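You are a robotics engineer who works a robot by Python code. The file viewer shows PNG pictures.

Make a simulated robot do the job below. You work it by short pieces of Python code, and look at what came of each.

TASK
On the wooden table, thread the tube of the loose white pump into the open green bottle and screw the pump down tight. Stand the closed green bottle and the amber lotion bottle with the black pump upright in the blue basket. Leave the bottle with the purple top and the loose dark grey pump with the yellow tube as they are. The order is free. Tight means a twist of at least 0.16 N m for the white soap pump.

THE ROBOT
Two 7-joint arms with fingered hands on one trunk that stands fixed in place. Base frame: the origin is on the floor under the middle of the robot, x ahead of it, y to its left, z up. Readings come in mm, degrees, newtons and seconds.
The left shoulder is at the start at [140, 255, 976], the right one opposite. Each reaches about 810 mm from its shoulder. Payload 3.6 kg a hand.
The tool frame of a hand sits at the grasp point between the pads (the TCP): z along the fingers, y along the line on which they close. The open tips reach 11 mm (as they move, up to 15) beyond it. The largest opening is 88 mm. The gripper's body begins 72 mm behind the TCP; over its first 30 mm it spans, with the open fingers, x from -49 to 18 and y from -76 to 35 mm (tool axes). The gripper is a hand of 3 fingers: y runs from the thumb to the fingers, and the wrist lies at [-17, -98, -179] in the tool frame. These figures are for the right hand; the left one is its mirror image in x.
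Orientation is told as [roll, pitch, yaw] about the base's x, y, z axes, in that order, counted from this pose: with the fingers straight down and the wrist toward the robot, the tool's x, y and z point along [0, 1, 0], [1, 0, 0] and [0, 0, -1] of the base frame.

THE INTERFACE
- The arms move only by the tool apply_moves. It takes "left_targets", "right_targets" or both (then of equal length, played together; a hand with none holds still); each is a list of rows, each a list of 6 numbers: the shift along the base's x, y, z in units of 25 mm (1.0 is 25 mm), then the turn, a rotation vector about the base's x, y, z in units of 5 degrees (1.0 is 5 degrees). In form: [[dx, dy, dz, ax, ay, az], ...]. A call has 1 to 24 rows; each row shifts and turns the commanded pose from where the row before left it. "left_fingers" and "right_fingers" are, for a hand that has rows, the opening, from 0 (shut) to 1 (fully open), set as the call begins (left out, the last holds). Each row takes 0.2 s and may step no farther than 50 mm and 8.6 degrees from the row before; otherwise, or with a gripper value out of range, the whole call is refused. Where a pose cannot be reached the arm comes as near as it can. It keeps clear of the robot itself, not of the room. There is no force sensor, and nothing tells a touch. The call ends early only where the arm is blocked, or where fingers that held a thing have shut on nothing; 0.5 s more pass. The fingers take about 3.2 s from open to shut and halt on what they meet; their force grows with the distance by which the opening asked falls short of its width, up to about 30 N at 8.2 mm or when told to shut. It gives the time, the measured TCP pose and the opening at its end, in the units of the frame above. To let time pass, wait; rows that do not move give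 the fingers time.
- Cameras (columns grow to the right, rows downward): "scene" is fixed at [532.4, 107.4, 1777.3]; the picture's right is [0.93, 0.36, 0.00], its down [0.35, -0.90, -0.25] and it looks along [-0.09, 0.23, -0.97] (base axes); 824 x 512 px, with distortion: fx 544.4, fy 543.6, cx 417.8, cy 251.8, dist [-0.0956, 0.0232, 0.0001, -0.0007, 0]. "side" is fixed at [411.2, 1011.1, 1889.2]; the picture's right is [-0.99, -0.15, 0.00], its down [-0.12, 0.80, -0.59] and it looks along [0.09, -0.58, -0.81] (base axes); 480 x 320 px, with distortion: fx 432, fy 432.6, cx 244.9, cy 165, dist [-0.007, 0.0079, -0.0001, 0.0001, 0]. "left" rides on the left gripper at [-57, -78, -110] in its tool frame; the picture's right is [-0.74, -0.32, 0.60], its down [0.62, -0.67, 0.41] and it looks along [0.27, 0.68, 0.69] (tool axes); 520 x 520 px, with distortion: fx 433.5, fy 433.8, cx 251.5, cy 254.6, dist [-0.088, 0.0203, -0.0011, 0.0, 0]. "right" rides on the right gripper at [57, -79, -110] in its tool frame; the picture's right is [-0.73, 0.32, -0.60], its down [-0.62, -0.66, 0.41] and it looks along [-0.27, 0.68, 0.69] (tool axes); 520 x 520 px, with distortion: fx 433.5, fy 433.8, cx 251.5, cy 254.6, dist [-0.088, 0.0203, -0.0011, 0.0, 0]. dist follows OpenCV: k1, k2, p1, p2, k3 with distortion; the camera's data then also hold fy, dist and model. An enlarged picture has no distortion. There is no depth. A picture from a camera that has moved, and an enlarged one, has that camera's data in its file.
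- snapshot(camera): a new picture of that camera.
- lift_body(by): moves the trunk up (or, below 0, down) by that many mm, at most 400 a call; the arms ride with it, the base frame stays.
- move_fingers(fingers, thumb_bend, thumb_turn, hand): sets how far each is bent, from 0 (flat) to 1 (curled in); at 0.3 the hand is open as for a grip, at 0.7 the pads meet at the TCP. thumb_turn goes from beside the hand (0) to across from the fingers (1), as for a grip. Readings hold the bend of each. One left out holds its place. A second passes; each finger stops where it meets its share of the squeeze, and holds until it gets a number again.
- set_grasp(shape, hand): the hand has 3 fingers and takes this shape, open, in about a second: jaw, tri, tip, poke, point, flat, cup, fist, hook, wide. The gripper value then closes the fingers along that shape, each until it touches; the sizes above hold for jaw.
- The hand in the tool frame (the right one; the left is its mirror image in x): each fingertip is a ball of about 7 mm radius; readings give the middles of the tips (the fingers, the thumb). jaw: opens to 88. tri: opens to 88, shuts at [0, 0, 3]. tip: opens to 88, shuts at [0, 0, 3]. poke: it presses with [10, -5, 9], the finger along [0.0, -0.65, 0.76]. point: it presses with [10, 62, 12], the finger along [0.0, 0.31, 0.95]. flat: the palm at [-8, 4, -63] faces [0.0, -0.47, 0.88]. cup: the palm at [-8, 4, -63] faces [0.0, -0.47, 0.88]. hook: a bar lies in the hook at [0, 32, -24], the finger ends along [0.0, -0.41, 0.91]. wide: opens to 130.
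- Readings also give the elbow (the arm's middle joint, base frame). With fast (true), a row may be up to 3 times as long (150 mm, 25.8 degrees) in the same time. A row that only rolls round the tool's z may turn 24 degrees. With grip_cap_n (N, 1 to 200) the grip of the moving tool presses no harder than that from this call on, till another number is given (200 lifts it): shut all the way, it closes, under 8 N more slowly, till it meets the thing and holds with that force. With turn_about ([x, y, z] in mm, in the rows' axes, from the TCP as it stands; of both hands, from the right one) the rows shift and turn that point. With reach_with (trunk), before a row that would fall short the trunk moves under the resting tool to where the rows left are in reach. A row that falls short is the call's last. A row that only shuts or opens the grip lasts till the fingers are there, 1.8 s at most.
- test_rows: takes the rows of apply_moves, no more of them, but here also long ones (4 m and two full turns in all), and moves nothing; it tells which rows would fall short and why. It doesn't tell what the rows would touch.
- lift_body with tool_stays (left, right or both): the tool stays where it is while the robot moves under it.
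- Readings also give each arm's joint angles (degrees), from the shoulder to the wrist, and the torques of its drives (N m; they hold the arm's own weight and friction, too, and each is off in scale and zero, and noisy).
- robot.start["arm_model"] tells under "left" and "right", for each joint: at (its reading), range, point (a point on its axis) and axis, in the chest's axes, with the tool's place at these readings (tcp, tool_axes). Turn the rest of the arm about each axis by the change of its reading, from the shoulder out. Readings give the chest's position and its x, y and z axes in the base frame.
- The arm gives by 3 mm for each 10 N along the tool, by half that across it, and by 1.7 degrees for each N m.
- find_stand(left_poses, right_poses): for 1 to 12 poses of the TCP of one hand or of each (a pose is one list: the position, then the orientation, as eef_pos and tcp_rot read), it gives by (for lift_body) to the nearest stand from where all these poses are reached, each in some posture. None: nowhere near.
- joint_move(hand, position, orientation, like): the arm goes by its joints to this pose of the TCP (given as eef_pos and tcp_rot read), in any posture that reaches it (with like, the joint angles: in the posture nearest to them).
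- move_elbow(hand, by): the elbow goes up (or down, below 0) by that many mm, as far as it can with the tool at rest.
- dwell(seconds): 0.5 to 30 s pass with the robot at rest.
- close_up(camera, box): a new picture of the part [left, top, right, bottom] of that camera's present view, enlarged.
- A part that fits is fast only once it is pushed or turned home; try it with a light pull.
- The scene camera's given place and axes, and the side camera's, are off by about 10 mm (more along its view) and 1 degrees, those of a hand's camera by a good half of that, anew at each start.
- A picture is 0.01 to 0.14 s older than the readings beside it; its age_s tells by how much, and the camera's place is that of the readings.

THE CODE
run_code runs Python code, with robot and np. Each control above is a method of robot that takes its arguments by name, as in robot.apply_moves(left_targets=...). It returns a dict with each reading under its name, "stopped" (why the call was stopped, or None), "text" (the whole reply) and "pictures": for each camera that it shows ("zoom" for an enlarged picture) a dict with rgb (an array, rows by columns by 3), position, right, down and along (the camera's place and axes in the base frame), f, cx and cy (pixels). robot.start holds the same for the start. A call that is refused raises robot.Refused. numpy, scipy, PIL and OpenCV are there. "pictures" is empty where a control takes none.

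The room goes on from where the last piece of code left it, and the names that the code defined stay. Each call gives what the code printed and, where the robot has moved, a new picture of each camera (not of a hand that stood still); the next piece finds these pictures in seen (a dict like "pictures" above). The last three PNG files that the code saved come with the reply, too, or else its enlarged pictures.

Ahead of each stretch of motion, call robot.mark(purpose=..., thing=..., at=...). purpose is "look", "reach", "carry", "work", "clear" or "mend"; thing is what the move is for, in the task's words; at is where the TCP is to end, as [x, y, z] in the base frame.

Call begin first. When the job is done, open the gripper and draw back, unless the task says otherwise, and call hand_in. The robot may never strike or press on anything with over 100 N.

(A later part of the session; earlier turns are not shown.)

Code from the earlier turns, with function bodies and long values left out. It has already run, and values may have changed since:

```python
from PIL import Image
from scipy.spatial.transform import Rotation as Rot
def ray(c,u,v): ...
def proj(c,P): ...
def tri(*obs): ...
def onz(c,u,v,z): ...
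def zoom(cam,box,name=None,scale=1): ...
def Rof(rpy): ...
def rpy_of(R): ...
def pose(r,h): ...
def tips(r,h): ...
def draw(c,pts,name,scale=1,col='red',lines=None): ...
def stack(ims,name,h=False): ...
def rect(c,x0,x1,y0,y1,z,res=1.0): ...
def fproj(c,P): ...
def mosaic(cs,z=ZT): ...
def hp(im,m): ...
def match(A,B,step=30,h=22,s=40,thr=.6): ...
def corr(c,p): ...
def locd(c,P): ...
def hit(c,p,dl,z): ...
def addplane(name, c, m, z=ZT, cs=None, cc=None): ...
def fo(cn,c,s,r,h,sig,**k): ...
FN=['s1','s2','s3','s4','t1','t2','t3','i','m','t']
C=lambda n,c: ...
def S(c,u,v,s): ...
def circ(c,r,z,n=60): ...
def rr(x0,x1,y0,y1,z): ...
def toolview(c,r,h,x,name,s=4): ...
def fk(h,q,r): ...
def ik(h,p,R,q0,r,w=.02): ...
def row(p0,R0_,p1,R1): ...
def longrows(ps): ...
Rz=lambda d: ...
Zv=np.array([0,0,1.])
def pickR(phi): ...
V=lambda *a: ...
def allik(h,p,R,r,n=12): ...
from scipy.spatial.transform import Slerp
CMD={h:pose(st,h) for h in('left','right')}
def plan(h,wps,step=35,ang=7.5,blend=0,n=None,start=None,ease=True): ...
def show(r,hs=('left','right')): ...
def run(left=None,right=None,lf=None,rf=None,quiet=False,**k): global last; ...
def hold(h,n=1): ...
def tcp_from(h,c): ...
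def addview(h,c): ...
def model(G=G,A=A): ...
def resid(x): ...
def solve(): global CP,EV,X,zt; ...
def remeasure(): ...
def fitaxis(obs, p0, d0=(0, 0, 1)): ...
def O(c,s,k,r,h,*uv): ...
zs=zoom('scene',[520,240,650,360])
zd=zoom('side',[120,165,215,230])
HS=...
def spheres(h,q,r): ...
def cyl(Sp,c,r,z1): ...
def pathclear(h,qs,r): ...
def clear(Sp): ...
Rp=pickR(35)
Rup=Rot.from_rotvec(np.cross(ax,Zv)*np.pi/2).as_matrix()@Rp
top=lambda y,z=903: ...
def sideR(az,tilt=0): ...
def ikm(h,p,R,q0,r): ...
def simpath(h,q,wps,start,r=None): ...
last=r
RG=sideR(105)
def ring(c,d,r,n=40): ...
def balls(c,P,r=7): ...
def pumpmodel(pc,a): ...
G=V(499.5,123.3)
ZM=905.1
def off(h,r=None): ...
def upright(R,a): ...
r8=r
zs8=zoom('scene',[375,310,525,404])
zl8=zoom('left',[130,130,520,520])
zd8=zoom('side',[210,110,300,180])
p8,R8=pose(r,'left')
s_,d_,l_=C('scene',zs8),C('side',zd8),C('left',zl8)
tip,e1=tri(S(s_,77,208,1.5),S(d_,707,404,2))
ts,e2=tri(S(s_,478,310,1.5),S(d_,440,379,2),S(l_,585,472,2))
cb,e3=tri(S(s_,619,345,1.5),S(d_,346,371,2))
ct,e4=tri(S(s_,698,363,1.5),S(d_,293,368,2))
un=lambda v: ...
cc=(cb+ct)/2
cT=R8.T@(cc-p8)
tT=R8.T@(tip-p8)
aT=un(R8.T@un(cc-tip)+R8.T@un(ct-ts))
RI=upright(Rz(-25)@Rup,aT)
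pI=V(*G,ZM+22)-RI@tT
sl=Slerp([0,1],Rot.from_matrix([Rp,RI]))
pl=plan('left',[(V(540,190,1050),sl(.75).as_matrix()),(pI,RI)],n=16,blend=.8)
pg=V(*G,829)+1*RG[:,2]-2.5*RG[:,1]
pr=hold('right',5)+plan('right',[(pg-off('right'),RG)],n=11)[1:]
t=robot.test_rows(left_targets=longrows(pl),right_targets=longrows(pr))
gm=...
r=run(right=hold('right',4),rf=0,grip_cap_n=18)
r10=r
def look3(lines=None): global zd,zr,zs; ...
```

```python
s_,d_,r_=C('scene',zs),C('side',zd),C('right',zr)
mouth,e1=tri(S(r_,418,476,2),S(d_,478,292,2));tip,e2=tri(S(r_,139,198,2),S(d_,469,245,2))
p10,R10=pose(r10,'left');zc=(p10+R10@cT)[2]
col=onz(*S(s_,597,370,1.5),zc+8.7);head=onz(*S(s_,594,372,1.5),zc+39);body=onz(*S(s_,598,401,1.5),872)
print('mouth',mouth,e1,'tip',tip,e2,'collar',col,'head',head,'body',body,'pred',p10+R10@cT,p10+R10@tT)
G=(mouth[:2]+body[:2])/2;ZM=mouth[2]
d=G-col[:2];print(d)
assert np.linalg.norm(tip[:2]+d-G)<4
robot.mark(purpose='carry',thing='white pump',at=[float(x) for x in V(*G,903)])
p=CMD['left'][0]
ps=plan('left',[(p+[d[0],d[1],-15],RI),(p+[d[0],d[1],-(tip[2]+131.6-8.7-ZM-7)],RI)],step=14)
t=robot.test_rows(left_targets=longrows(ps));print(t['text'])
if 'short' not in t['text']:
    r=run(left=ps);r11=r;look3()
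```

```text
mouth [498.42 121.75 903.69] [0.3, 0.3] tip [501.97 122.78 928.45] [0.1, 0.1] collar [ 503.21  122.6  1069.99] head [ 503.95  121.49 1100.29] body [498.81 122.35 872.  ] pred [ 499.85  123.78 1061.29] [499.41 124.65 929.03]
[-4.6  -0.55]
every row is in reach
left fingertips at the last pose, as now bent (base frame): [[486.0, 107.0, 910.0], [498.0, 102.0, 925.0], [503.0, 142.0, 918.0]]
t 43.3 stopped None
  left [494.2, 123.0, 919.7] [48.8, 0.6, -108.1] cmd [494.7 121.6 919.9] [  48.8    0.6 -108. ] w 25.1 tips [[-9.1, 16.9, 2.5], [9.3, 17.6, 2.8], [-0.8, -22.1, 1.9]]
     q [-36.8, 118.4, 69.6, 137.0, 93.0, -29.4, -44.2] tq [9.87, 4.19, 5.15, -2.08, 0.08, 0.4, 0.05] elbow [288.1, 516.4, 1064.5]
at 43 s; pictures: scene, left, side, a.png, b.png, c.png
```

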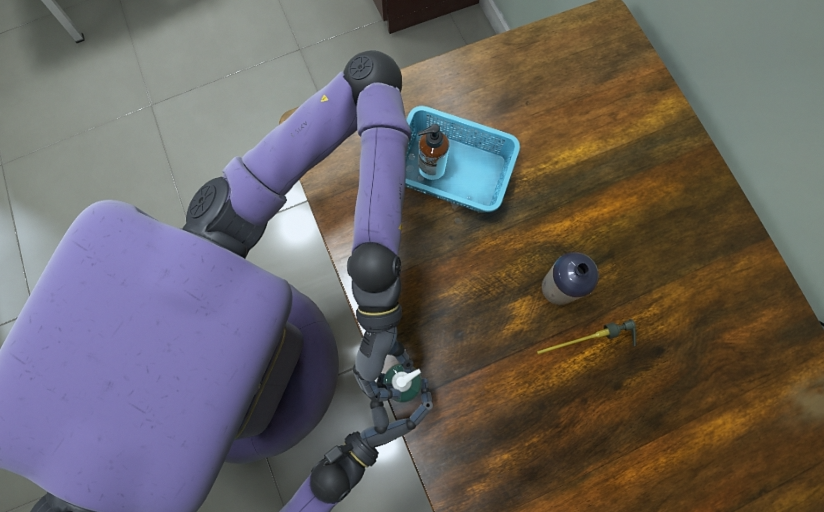

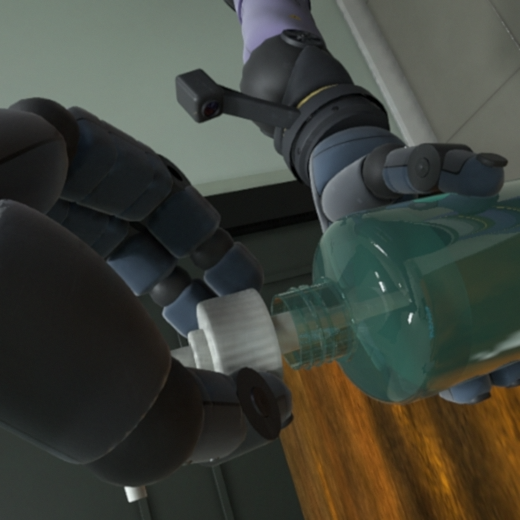

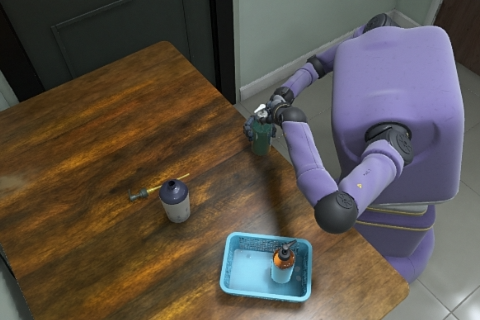

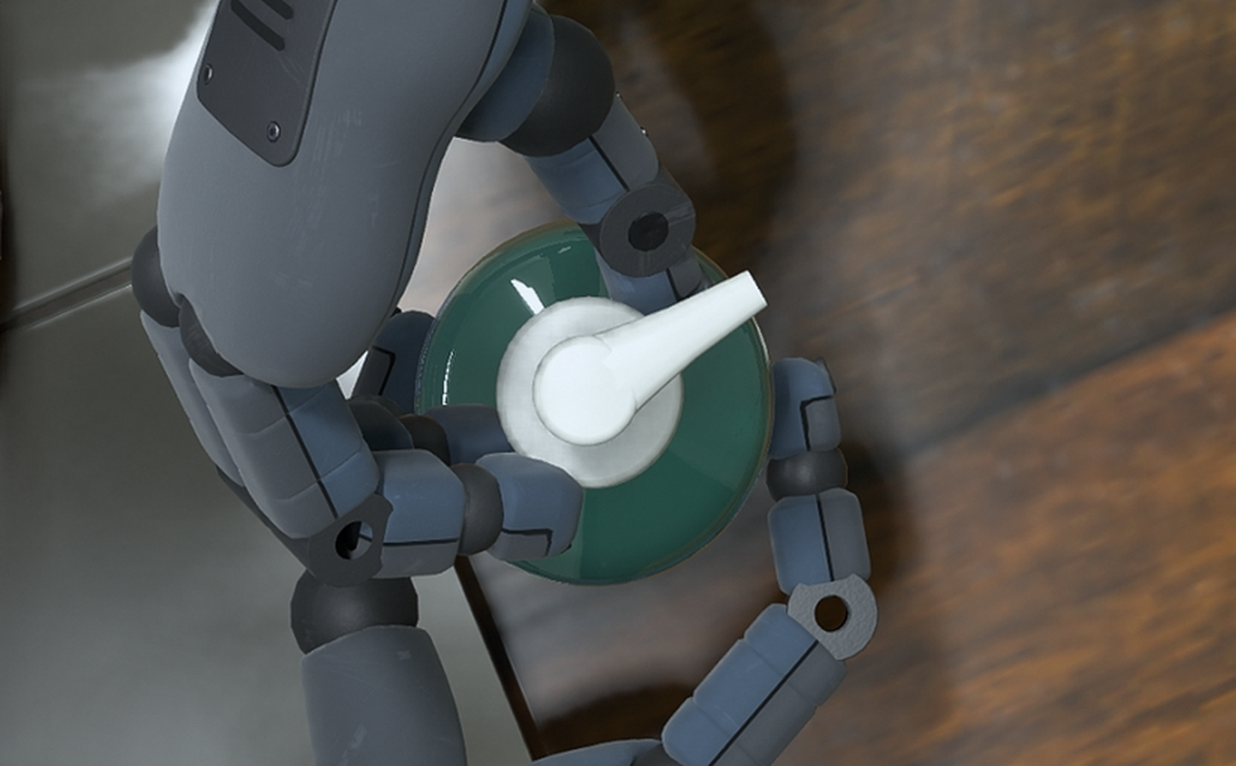

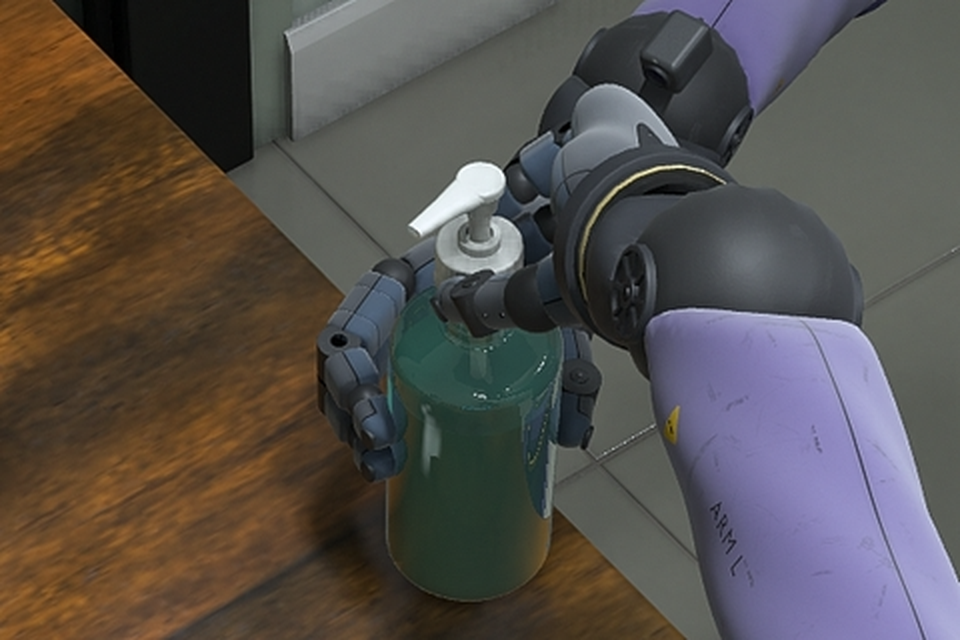

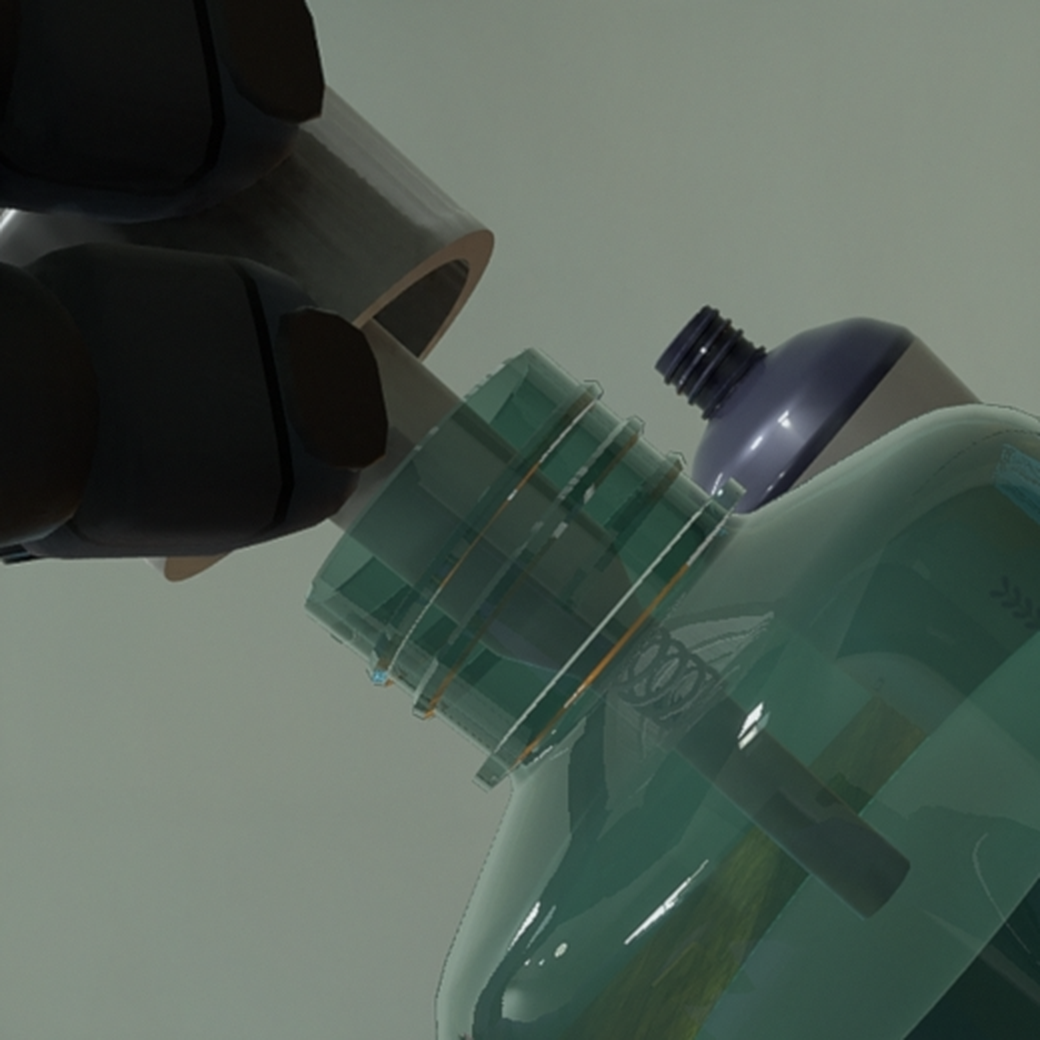

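```python
RC=r_  # keep the same right-camera pose for comparisons
s_,d_,r2=C('scene',zs),C('side',zd),C('right',zr)
print(RC['position'],r2['position'])
cb,e=tri(S(RC,329,405.5,2),S(s_,591,394,1.5));print('collar bottom',cb,e,'mouth',mouth,G)
print('collar top',onz(*S(s_,590,392,1.5),cb[2]+17.4),'head',onz(*S(s_,586,390,1.5),cb[2]+48),'noz',onz(*S(s_,759,288,1.5),cb[2]+45))
zl=zoom('left',[180,220,420,460]);Image.fromarray(zl['rgb']).resize((1040,1040),Image.LANCZOS).save('a.png')
def lateral(c,P,Q):
    v=un((P-c['position'])*[1,1,0]);return np.cross(Zv,v),(Q-P)@np.cross(Zv,v)
o,w=ray(*S(RC,418,476,2));P=o+w*np.linalg.norm(mouth-o);o,w=ray(*S(RC,329,405.5,2));Q=o+w*np.linalg.norm(cb-o);print(lateral(RC,P,Q))
```

```text
[441.31   1.24 887.91] [441.32   1.24 887.91]
collar bottom [498.63 122.2  911.09] [0.2, 0.2] mouth [498.42 121.75 903.69] [498.62 122.05]
collar top [498.76 122.18 928.49] head [499.06 121.64 959.09] noz [518.98 147.12 956.09]
(array([-0.9 ,  0.43,  0.  ]), np.float64(0.135885670787168))
at 43 s; pictures: a.png
```

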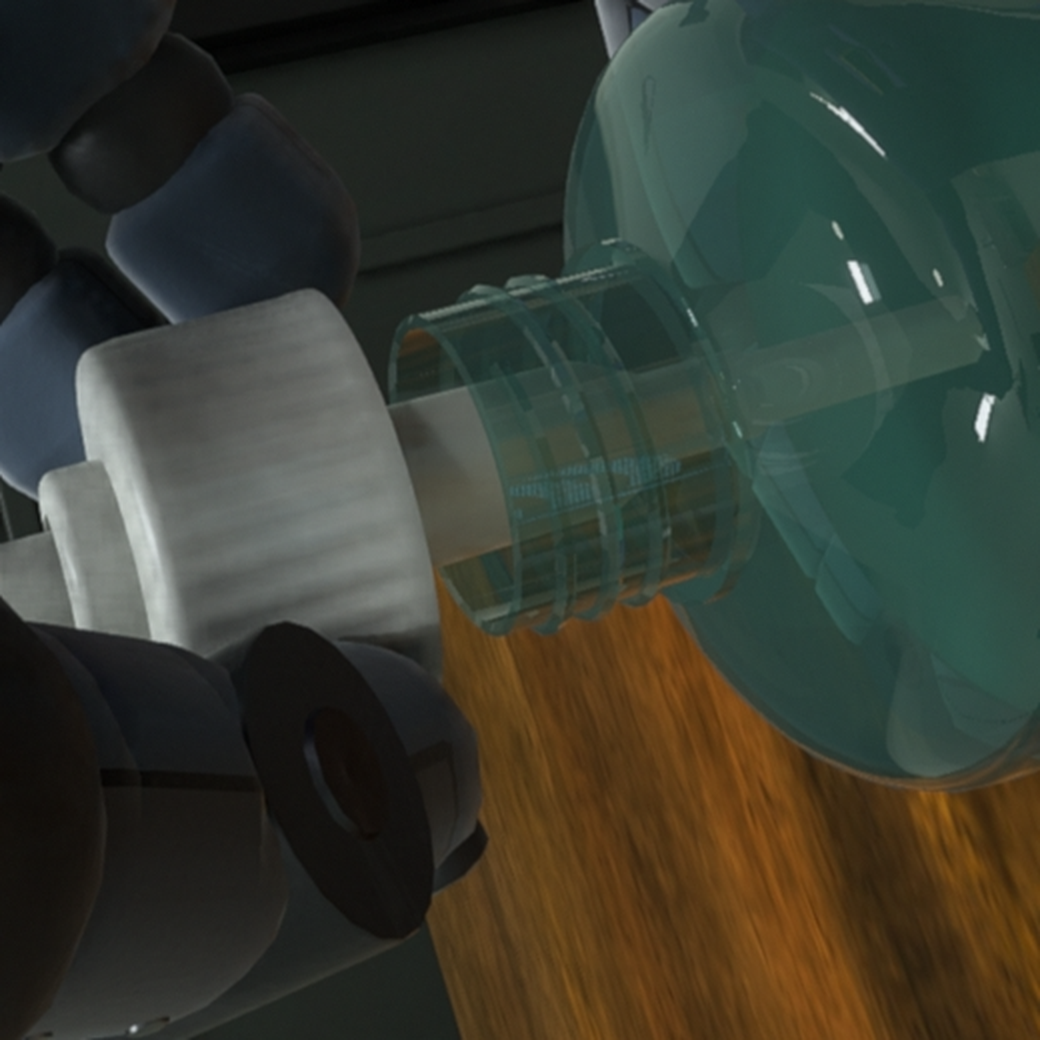

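```python
F=X[25:55].reshape(-1,3)
def feat(r,h,n):
    p,R=pose(r,h);return p+R@(F[FN.index(n)]*([-1,1,1] if h=='left' else 1))
for n,(u,v) in (('s1',(207,73)),('s2',(273,131))):
    P=feat(r11,'left',n);print(n,onz(*S(s_,u,v,1.5),P[2])-P)
for n,(u,v) in (('s1',(976,407)),('s2',(1065,440)),('s3',(1053,276))):
    P=feat(r8,'left',n);print(n,onz(*S(C('scene',zs8),u,v,1.5),P[2])-P)
print(tcp_from('left',zl)[0])
r=run(left=plan('left',[(CMD['left'][0]+[0,-.2,-17],RI)],step=3.5,ease=False));r12=r
look3()
```

```text
s1 [ 1.17 -1.29  0.  ]
s2 [ 1.41 -1.38  0.  ]
s1 [-1.03 -1.46  0.  ]
s2 [-0.96 -1.64  0.  ]
s3 [-1.26 -1.39  0.  ]
[496.27 122.14 920.64]
t 44.5 stopped None
  left [494.3, 122.8, 905.0] [48.8, 0.7, -108.1] cmd [494.7 121.4 902.9] [  48.8    0.6 -108. ] w 25.1 tips [[-9.1, 16.9, 2.5], [9.3, 17.6, 2.8], [-0.8, -22.1, 1.9]]
     q [-38.3, 118.4, 67.7, 137.9, 88.0, -27.6, -41.9] tq [10.28, 4.18, 5.23, -1.64, -0.08, 0.33, 0.02] elbow [288.9, 516.5, 1060.9]
at 44 s; pictures: scene, left, side, a.png, b.png, c.png
```

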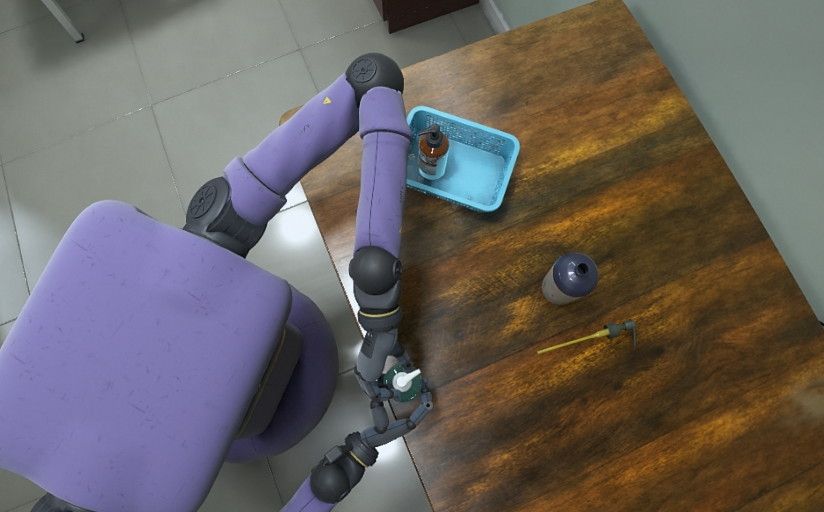

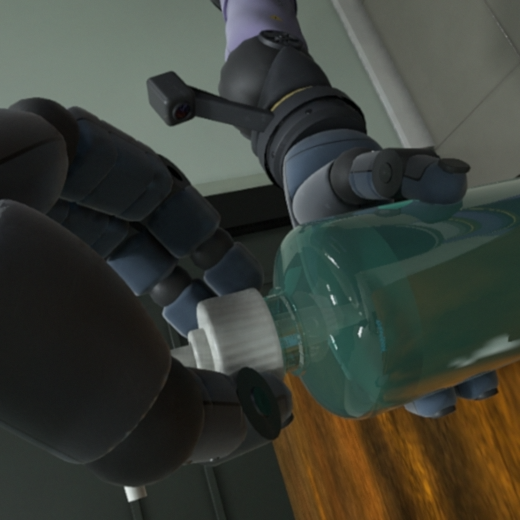

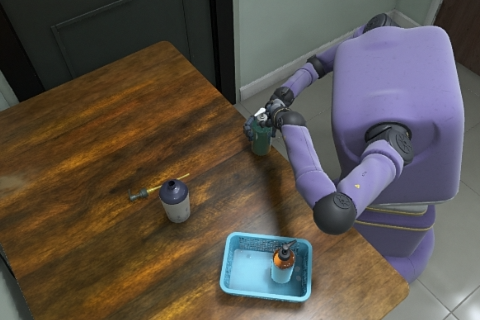

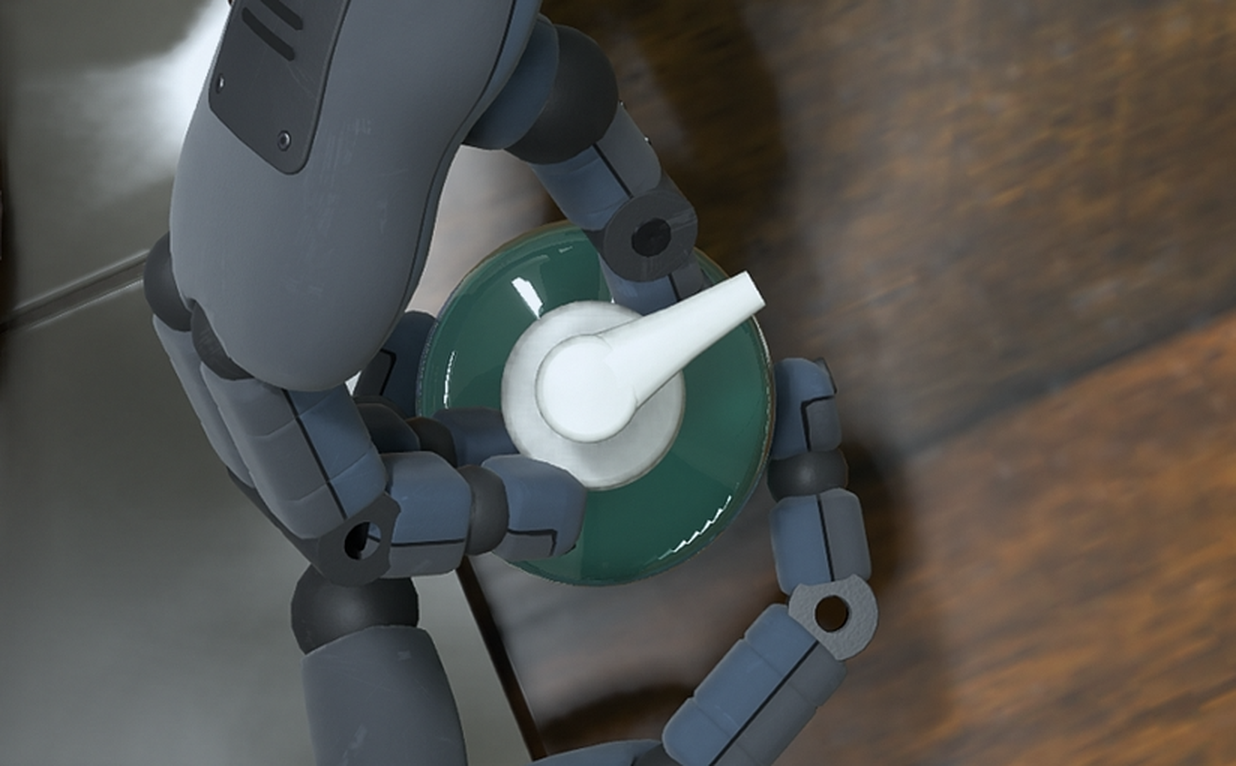

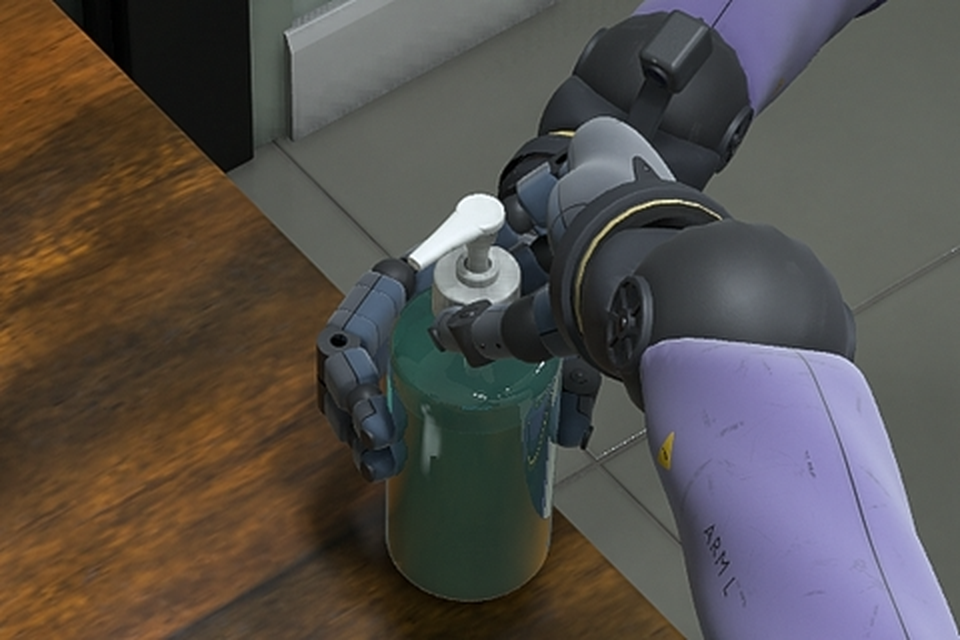

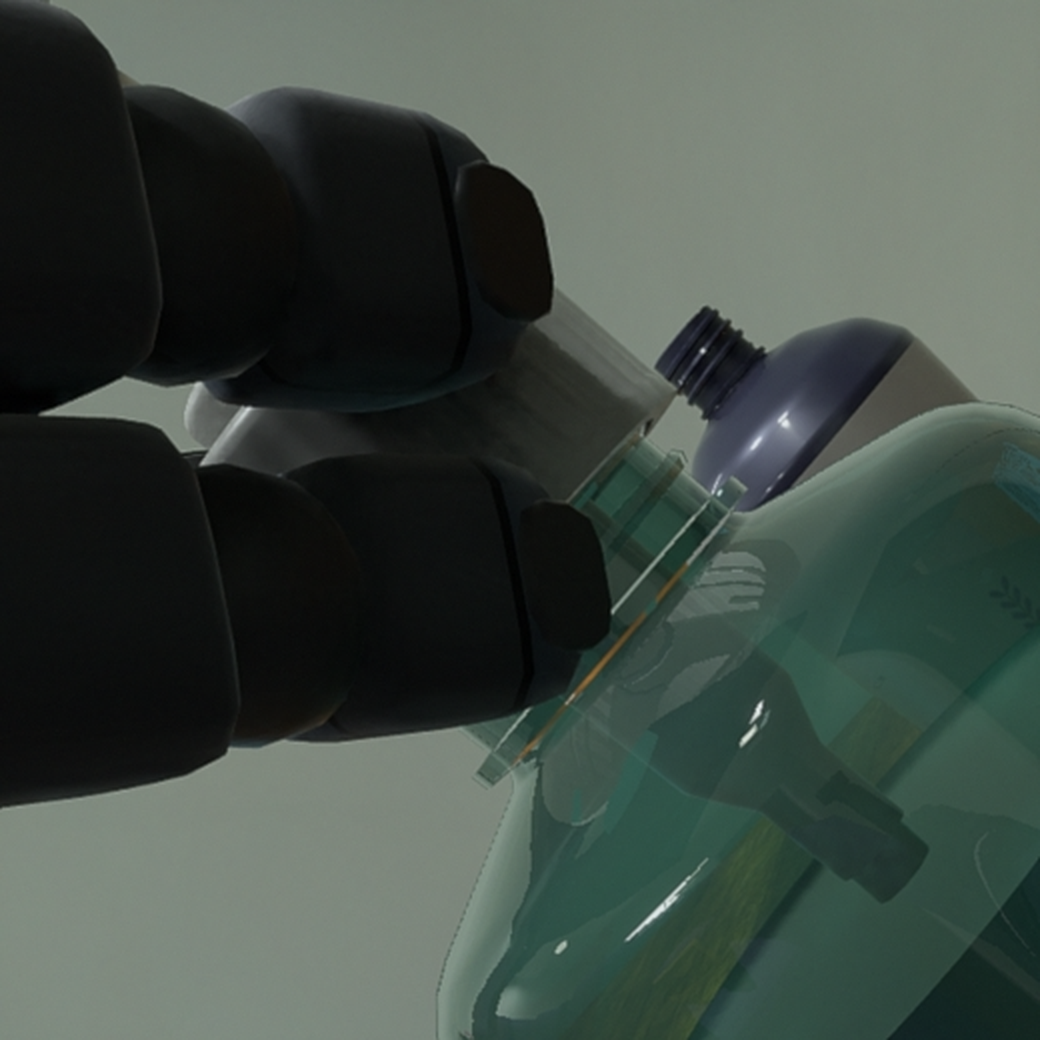

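```python
def onaxis(u,v,c=None,s=2):
    c=c or RC;o,w=ray(*S(c,u,v,s));n=un(V(*G,0)-o*[1,1,0]);P=o+w*((V(*G,0)-o)@n)/(w@n)
    return np.array([(P-V(*G,0))@np.cross(n,Zv),P[2]])
for n,uv in dict(mouth=(530,348),before=(490,232),now=(676,390),flange_top=(733,480),flange_bot=(747,490),th1=(597,383),th2=(638,420),th3=(680,455),sh1=(830,465),sh2=(900,425),sh3=(980,404)).items(): print(n,onaxis(*uv))
for rr_ in (r10,r11,r12): print(rr_['left_joint torques'],rr_['right_joint torques'])
```

```text
mouth [ 12.06 903.91]
before [ 16.32 910.73]
now [ 16.6  894.81]
flange_top [ 14.42 887.83]
flange_bot [ 14.54 886.64]
th1 [ 13.28 899.1 ]
th2 [ 13.2  895.42]
th3 [ 13.28 891.72]
sh1 [ 19.94 883.34]
sh2 [ 25.61 881.39]
sh3 [ 30.84 877.96]
[10.54, 5.23, 5.28, -2.81, 0.04, 0.51, 0.11] [10.55, -1.32, 4.42, 3.83, -0.02, -0.74, 0.05]
[9.87, 4.19, 5.15, -2.08, 0.08, 0.4, 0.05] [10.35, -1.86, 4.27, 3.76, 0.0, -0.75, 0.04]
[10.28, 4.18, 5.23, -1.64, -0.08, 0.33, 0.02] [10.78, -1.41, 4.05, 3.98, 0.05, -0.78, 0.02]
at 44 s; pictures: none, as the robot has not moved
```

```python
AXC=V(497.8,122.0)
def turn(deg,dz,n,start=None,axis=None,ease=False):
    p,R=start or CMD['left'];c=V(*(AXC if axis is None else axis),0)
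    w=np.ones(n)
    if ease: w[0]=w[-1]=.5
    return [(c+Rz(deg*s)@(p-c)+[0,0,dz*s],Rz(deg*s)@R) for s in np.r_[0,np.cumsum(w)]/w.sum()]
for d in (-80,-90,-100):
    print(d,robot.test_rows(left_targets=longrows(turn(d,-3,13)))['text'].split('\n')[0])
e=turn(-85,-3,1)
top=lambda y,z=904:(V(*AXC,z),Rof([0,0,y]))
for y0 in (10,20,30,40,50):
    s_=e+[top(-90,930),top(y0,930),top(y0),top(-60),top(-130),top(-140),top(-150),top(-160)]
    print(y0,robot.test_rows(left_targets=longrows(s_))['text'].split('\n')[0])
print(robot.find_stand(left_poses=[[*map(float,AXC),904.,0.,0.,float(y)] for y in (40,0,-60,-120,-170)],right_poses=[[496,124,828,90,0,15]])['text'])
```

```text
-80 every row is in reach
-90 every row is in reach
-100 left hand would fall short: row 13 (row 13: joint 1, 2 at its end (1 is at the shoulder); short by 2.0 mm and 8.0 degrees; another posture of the arm reaches the last pose; with reach_with the robot looks for a place from which the rows are in reach)
10 left hand would fall short: row 8, 9 (row 8: joint 2 at its end (1 is at the shoulder); short by 2.0 mm and 11.0 degrees; another posture of the arm reaches the last pose; with reach_with the robot looks for a place from which the rows are in reach)
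20 left hand would fall short: row 3, 4, 8, 9 (row 3: joint 2 at its end (1 is at the shoulder); short by 0.0 mm and 5.0 degrees; another posture of the arm reaches the last pose; with reach_with the robot looks for a place from which the rows are in reach)
30 left hand would fall short: row 3, 4, 5, 8, 9 (row 3: joint 2 at its end (1 is at the shoulder); short by 1.0 mm and 14.0 degrees; another posture of the arm reaches the last pose; with reach_with the robot looks for a place from which the rows are in reach)
40 left hand would fall short: row 3, 4, 5, 8, 9 (row 3: joint 2 at its end (1 is at the shoulder); short by 1.0 mm and 24.0 degrees; another posture of the arm reaches the last pose; with reach_with the robot looks for a place from which the rows are in reach)
50 left hand would fall short: row 3, 4, 5, 8, 9 (row 3: joint 2 at its end (1 is at the shoulder); short by 1.0 mm and 34.0 degrees; another posture of the arm reaches the last pose; with reach_with the robot looks for a place from which the rows are in reach)
by: 0.0
at 44 s; pictures: scene, side
```

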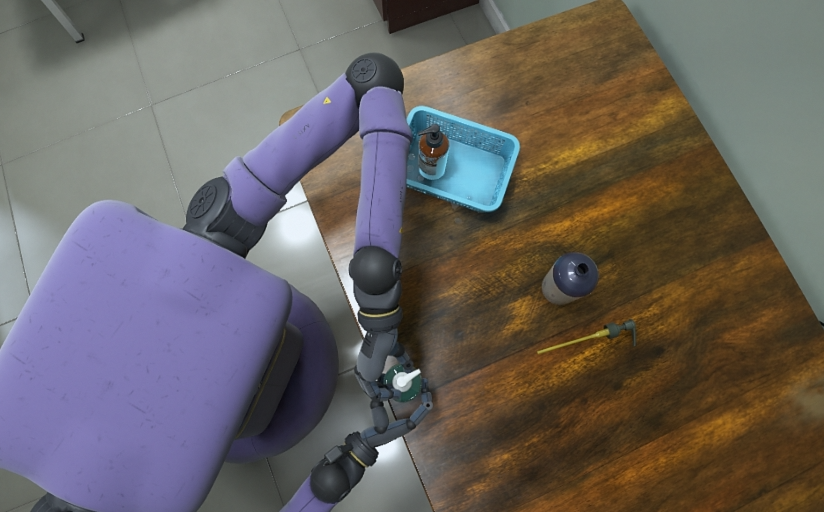

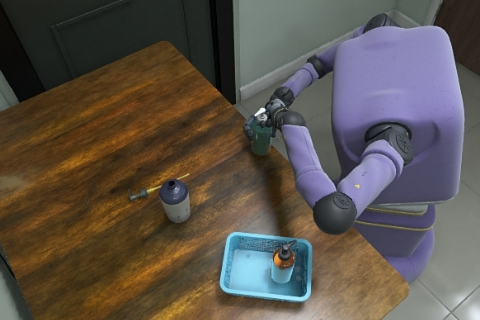

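```python
robot.mark(purpose='work',thing='white pump',at=[498.,122.,901.])
ps=turn(-88,-1,12,ease=True)
ps=[(p+[0,0,-min(i*.6,1.5)],R) for i,(p,R) in enumerate(ps)]
q=np.array(last['left_joint angles']);Sr=spheres('right',np.array(last['right_joint angles']),last);qs=[]
def handgap(q):
    Sl=spheres('left',q,last);return (np.linalg.norm(Sl[:,None,:3]-Sr[None,:,:3],axis=2)-Sl[:,None,3]-Sr[None,:,3]).min()
for p_,R_ in ps: q,e=ik('left',p_,R_,q,last);qs.append(q)
pc=pathclear('left',qs,last);hg=min(map(handgap,qs));print(pc,hg)
assert hg>15 and pc['amber']>25
r=run(left=ps);r13=r;print(r['right_joint torques']);look3()
```

```text
{'purple': 129, 'amber': 48, 'green': 1, 'basket': 135} 37.82867731642607
t 47.3 stopped None
  left [497.6, 126.3, 902.8] [49.3, 0.3, 163.8] cmd [497.1 125.1 900.4] [ 48.8   0.6 164. ] w 24.8 tips [[-10.3, 17.4, 3.1], [9.9, 17.8, 3.2], [-0.8, -22.1, 1.9]]
     q [-61.8, 144.6, 85.5, 83.5, 155.8, -102.1, -158.0] tq [16.69, 1.7, 5.14, -0.89, 0.25, 0.15, -0.01] elbow [408.0, 413.9, 1020.5]
[10.66, -1.66, 3.8, 4.0, 0.11, -0.81, 0.03]
at 47 s; pictures: scene, left, side, a.png, b.png, c.png
```

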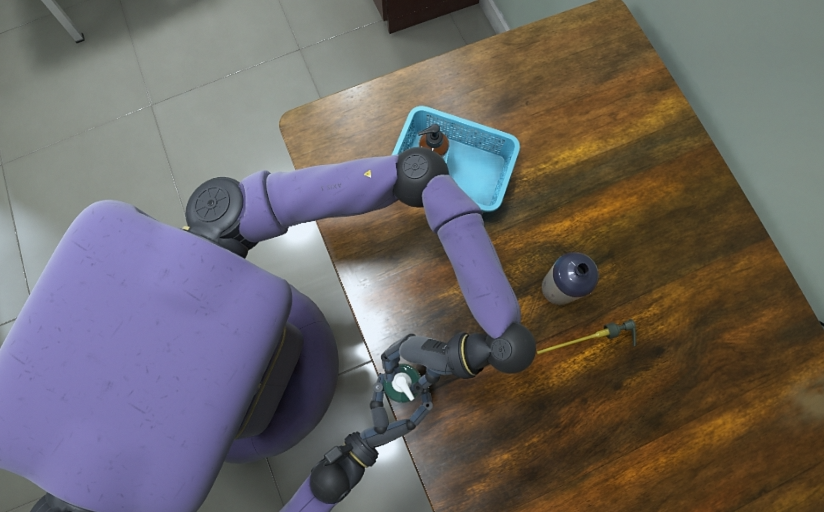

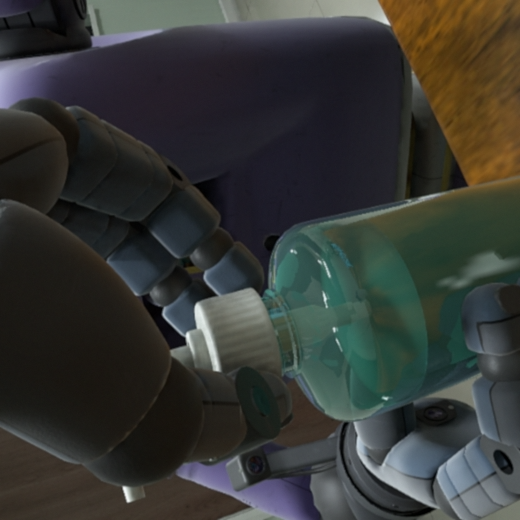

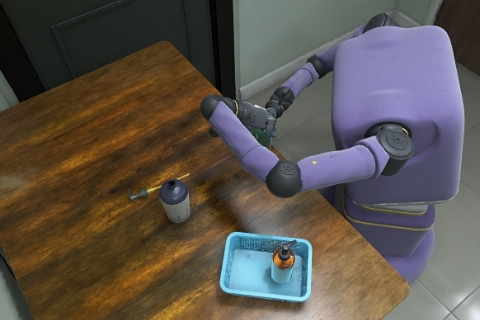

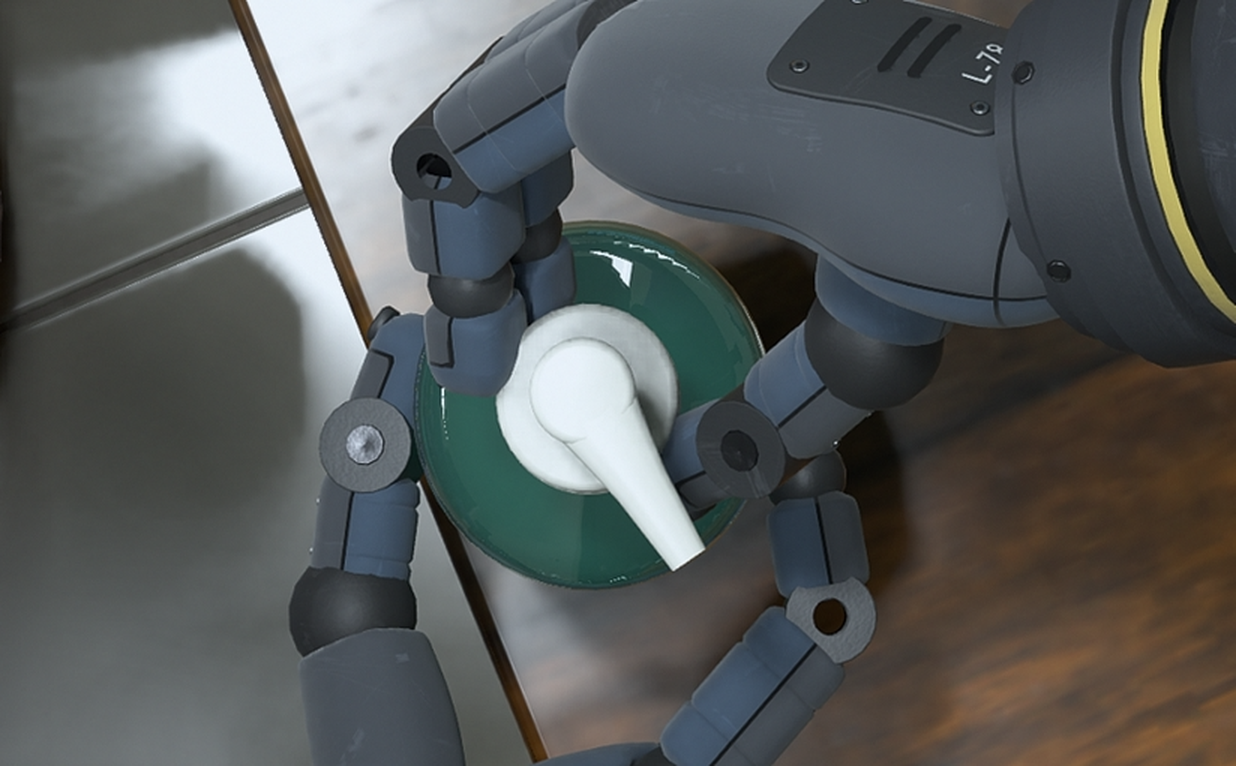

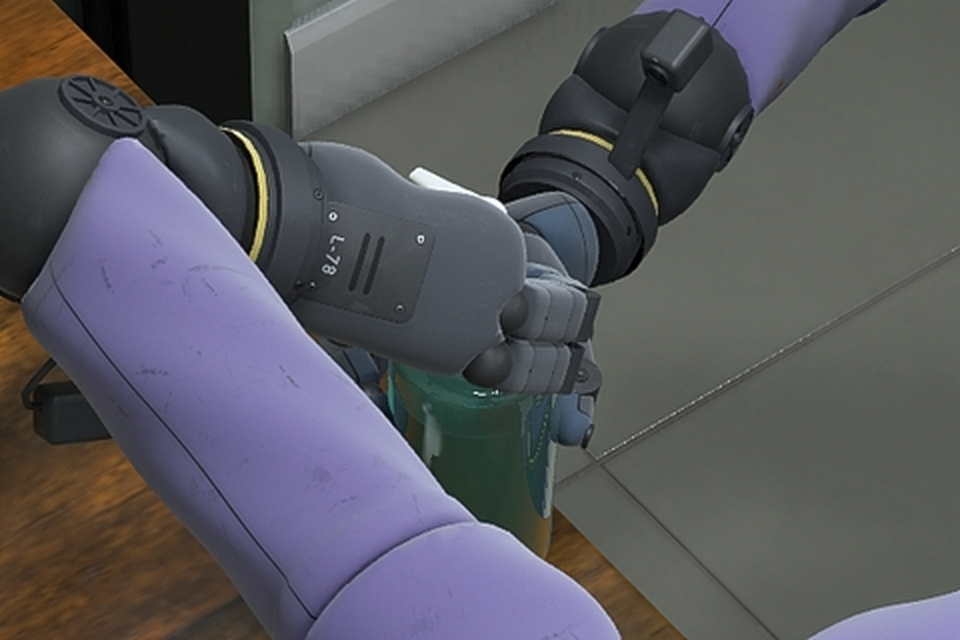

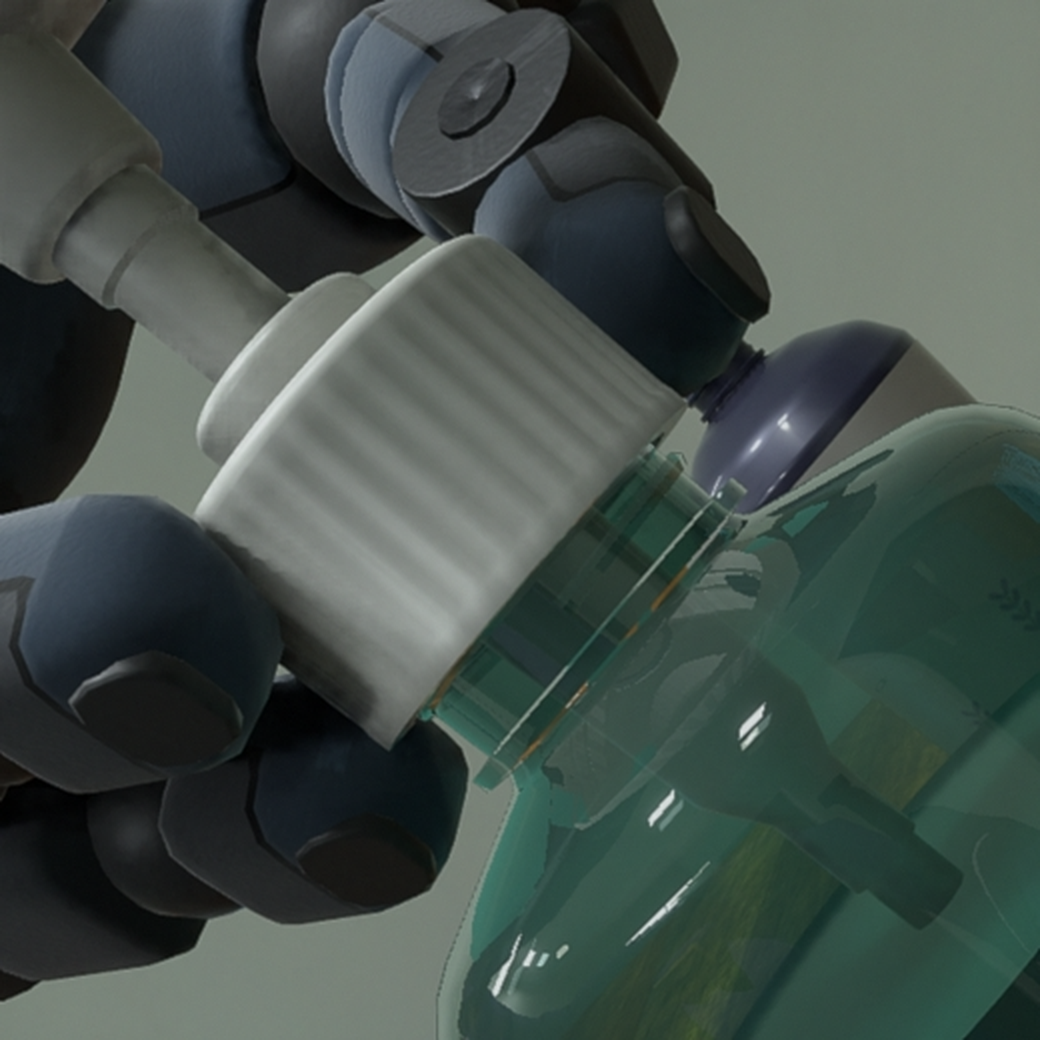

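```python
print(onaxis(687,404),onaxis(389,749))
def handpts(w):
    o=[];ty=w/2+7-(2.5 if w<35 else 0)
    m=V(27,-67);t=V(ty,3.5);d=np.linalg.norm(t-m);a=np.arccos(np.clip((48**2+d*d-30**2)/(2*48*d),-1,1))+np.arctan2(*(t-m))
    pip=m+48*V(np.sin(a),np.cos(a))
    for x in(-10,10):
        o+=[np.linspace([x,*m,9.5],[x,*pip,9],12),np.linspace([x,*pip,9],[x,*t,7.5],8)]
    k=(88-w)/57;mc=V(-39+3*k,-44);ip=V(-47+15*k,-13)
    o+=[np.linspace([0,-25,-77,14],[0,*mc,12],8),np.linspace([0,*mc,11],[0,*ip,9.5],8),np.linspace([0,*ip,9.5],[0,-w/2-7.5,3,7.5],5)]
    return np.vstack(o+[HS[10:]*[-1,1,1,1]])
def pumpgap(p,R,w,N,zb):
    H=handpts(w);P=H[:,:3]@R.T+p;c=V(*AXC,zb);n=V(np.cos(np.radians(N)),np.sin(np.radians(N)),0)
    Q=np.vstack([np.c_[np.linspace(c+[0,0,45],c+[0,0,43]+30*n,10),np.linspace(6,3.5,10)],np.r_[c+[0,0,43],9]])
    g=(np.linalg.norm(P[:,None]-Q[None,:,:3],axis=2)-H[:,3:]-Q[None,:,3]).min()
    return round(g,1),round(cyl(np.c_[P,H[:,3]],c,15.5,zb+17.4),1)
AXC=V(498.2,122.2)
def topg(y,zb,dy=1.2,dz=0):
    R=Rof([0,0,y]);return V(*AXC,zb+9.9+dz)+dy*R[:,1],R
zb=893.6;N=-38
p0,R0_=CMD['left']
ps=hold('left',4)
for s in np.linspace(0,1,9)[1:]:
    ps.append((p0+(V(*AXC,zb+20)-p0)*s,Rof([48.8*(1-s),.6*(1-s),-196+44*s])))
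for y in np.linspace(-152,12,9)[1:]: ps.append((V(*AXC,zb+20),Rof([0,0,y])))
ps.append(topg(12,zb))
for i,(p,R) in enumerate(ps):
    w=min(31+5.5*max(i-1,0),72);print(i,rpy_of(R).round(),w,pumpgap(p,R,w,N,zb))
print('closed',pumpgap(*ps[-1],31,N,zb))
print([(a,pumpgap(*topg(0,zb),31,a,zb)[0]) for a in range(0,181,10)])
q=np.array(last['left_joint angles']);qs=[]
for p_,R_ in ps: q,e=ik('left',p_,R_,q,last);qs.append(q)
print(pathclear('left',qs,last),min(map(handgap,qs)),q.round())
print(robot.test_rows(left_targets=longrows(ps))['text'])
```

```text
[ 16.37 893.63] [-15.73 893.59]
0 [ 49.   1. 164.] 31.0 (np.float64(21.3), np.float64(-1.9))
1 [ 49.   1. 164.] 31.0 (np.float64(21.3), np.float64(-1.9))
2 [ 49.   1. 164.] 36.5 (np.float64(22.4), np.float64(0.9))
3 [ 49.   1. 164.] 42.0 (np.float64(22.8), np.float64(3.6))
4 [ 49.   1. 164.] 47.5 (np.float64(23.2), np.float64(6.4))
5 [ 43.   1. 170.] 53.0 (np.float64(22.7), np.float64(9.6))
6 [ 37.   0. 175.] 58.5 (np.float64(22.5), np.float64(12.7))
7 [  30.    0. -179.] 64.0 (np.float64(22.5), np.float64(15.6))
8 [  24.    0. -174.] 69.5 (np.float64(22.3), np.float64(17.9))
9 [  18.    0. -168.] 72 (np.float64(21.8), np.float64(19.1))
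10 [  12.    0. -163.] 72 (np.float64(21.4), np.float64(19.4))
11 [   6.    0. -157.] 72 (np.float64(21.4), np.float64(19.8))
12 [   0.    0. -152.] 72 (np.float64(21.5), np.float64(20.1))
13 [   0.    0. -132.] 72 (np.float64(21.5), np.float64(20.1))
14 [   0.    0. -111.] 72 (np.float64(21.5), np.float64(20.1))
15 [  0.   0. -90.] 72 (np.float64(20.0), np.float64(20.1))
16 [  0.   0. -70.] 72 (np.float64(11.6), np.float64(20.1))
17 [  0.   0. -50.] 72 (np.float64(7.7), np.float64(20.1))
18 [  0.   0. -29.] 72 (np.float64(7.8), np.float64(20.1))
19 [ 0.  0. -8.] 72 (np.float64(10.7), np.float64(20.1))
20 [ 0.  0. 12.] 72 (np.float64(18.8), np.float64(20.1))
21 [ 0.  0. 12.] 72 (np.float64(15.2), np.float64(17.2))
closed (np.float64(8.4), np.float64(-1.2))
[(0, np.float64(-0.8)), (10, np.float64(-4.3)), (20, np.float64(-4.5)), (30, np.float64(-1.3)), (40, np.float64(3.3)), (50, np.float64(8.4)), (60, np.float64(12.8)), (70, np.float64(13.8)), (80, np.float64(13.8)), (90, np.float64(13.8)), (100, np.float64(13.8)), (110, np.float64(13.8)), (120, np.float64(13.8)), (130, np.float64(10.9)), (140, np.float64(7.1)), (150, np.float64(2.7)), (160, np.float64(-2.3)), (170, np.float64(-7.1)), (180, np.float64(-10.0))]
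{'purple': 136, 'amber': 88, 'green': 1, 'basket': 148} 37.92512401984168 [-35. 147.  75. 129.  81. -85. 106.]
left hand would fall short: row 11, 12, 13 (row 11: joint 2 at its end (1 is at the shoulder); short by 3.0 mm and 10.0 degrees; another posture of the arm reaches the last pose; with reach_with the robot looks for a place from which the rows are in reach)
left fingertips at the last pose, as now bent (base frame): [[519.0, 116.0, 900.0], [515.0, 136.0, 900.0], [478.0, 117.0, 901.0]]
at 47 s; pictures: scene, side
```

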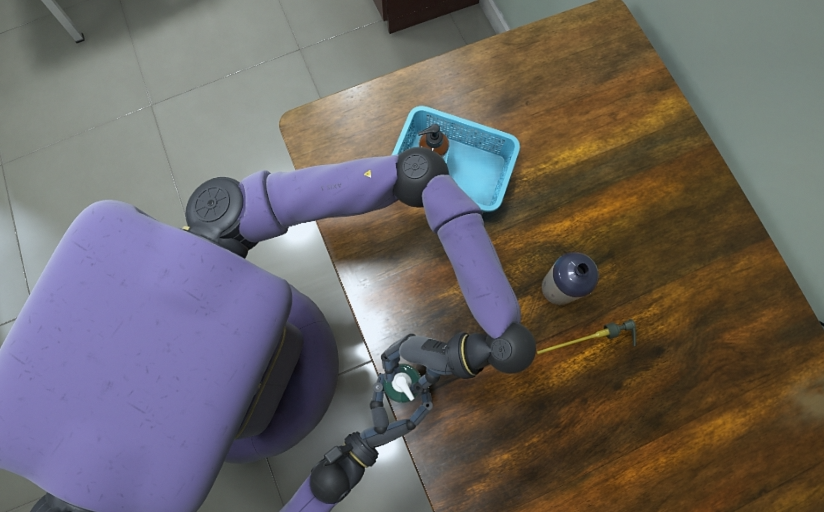

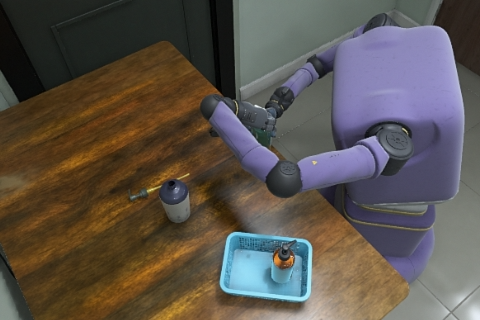

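```python
ps=hold('left',3)
for s in np.linspace(0,1,12)[1:]:
    ps.append((p0+(V(*AXC,zb+20)-p0)*s,Rof([48.8*(1-s),.6*(1-s),-196+75*s])))
for y in np.linspace(-121,10,8)[1:]: ps.append((V(*AXC,zb+20),Rof([0,0,y])))
ps.append(topg(11,zb))
print([pumpgap(p,R,min(31+5.5*max(i-2,0),72),N,zb) for i,(p,R) in enumerate(ps)][3:8])
t=robot.test_rows(left_targets=longrows(ps))['text'];print(t)
def look2(r):
    global zs,zr,zl
    zs=zoom('scene',[340,340,470,421]);zr=zoom('right',[0,60,240,300]);zl=zoom('left',[100,180,400,480])
    T=tips(r,'left')
    for c,s,n in((C('scene',zs),1.2,'a'),(C('left',zl),1.5,'b'),(C('right',zr),2,'c')): draw(c,None,n+'.png',s,lines=balls(c,T))
if 'short' not in t:
    r=run(left=ps,lf=.8);r14=r;print(r['right_joint torques']);look2(r)
    print(tips(r,'left')-V(*G,zb+8.7))
```

```text
[(np.float64(22.4), np.float64(0.9)), (np.float64(22.9), np.float64(4.1)), (np.float64(23.2), np.float64(7.2)), (np.float64(22.9), np.float64(10.4)), (np.float64(22.6), np.float64(13.4))]
every row is in reach
left fingertips at the last pose, as now bent (base frame): [[519.0, 116.0, 901.0], [516.0, 136.0, 901.0], [478.0, 117.0, 902.0]]
t 53.2 stopped None
  left [501.1, 122.1, 904.8] [-0.1, 0.2, 10.9] cmd [499.4 122.4 903.5] [ 0.  0. 11.] w 70.1 tips [[-9.7, 42.5, 4.0], [10.1, 41.9, 4.2], [0.1, -44.2, 2.4]]
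     q [-34.7, 146.6, 76.0, 129.2, 82.2, -85.6, 105.3] tq [13.75, 1.1, 5.03, -2.45, -0.37, 0.0, 0.07] elbow [363.3, 406.4, 1134.5]
[10.3, -1.59, 4.11, 3.71, -0.08, -0.36, 0.02]
[[ 46.04  -1.45  -1.63]
 [ 41.7   17.88  -1.86]
 [-40.94  -8.22   0.25]]
at 53 s; pictures: scene, left, side, a.png, b.png, c.png
```

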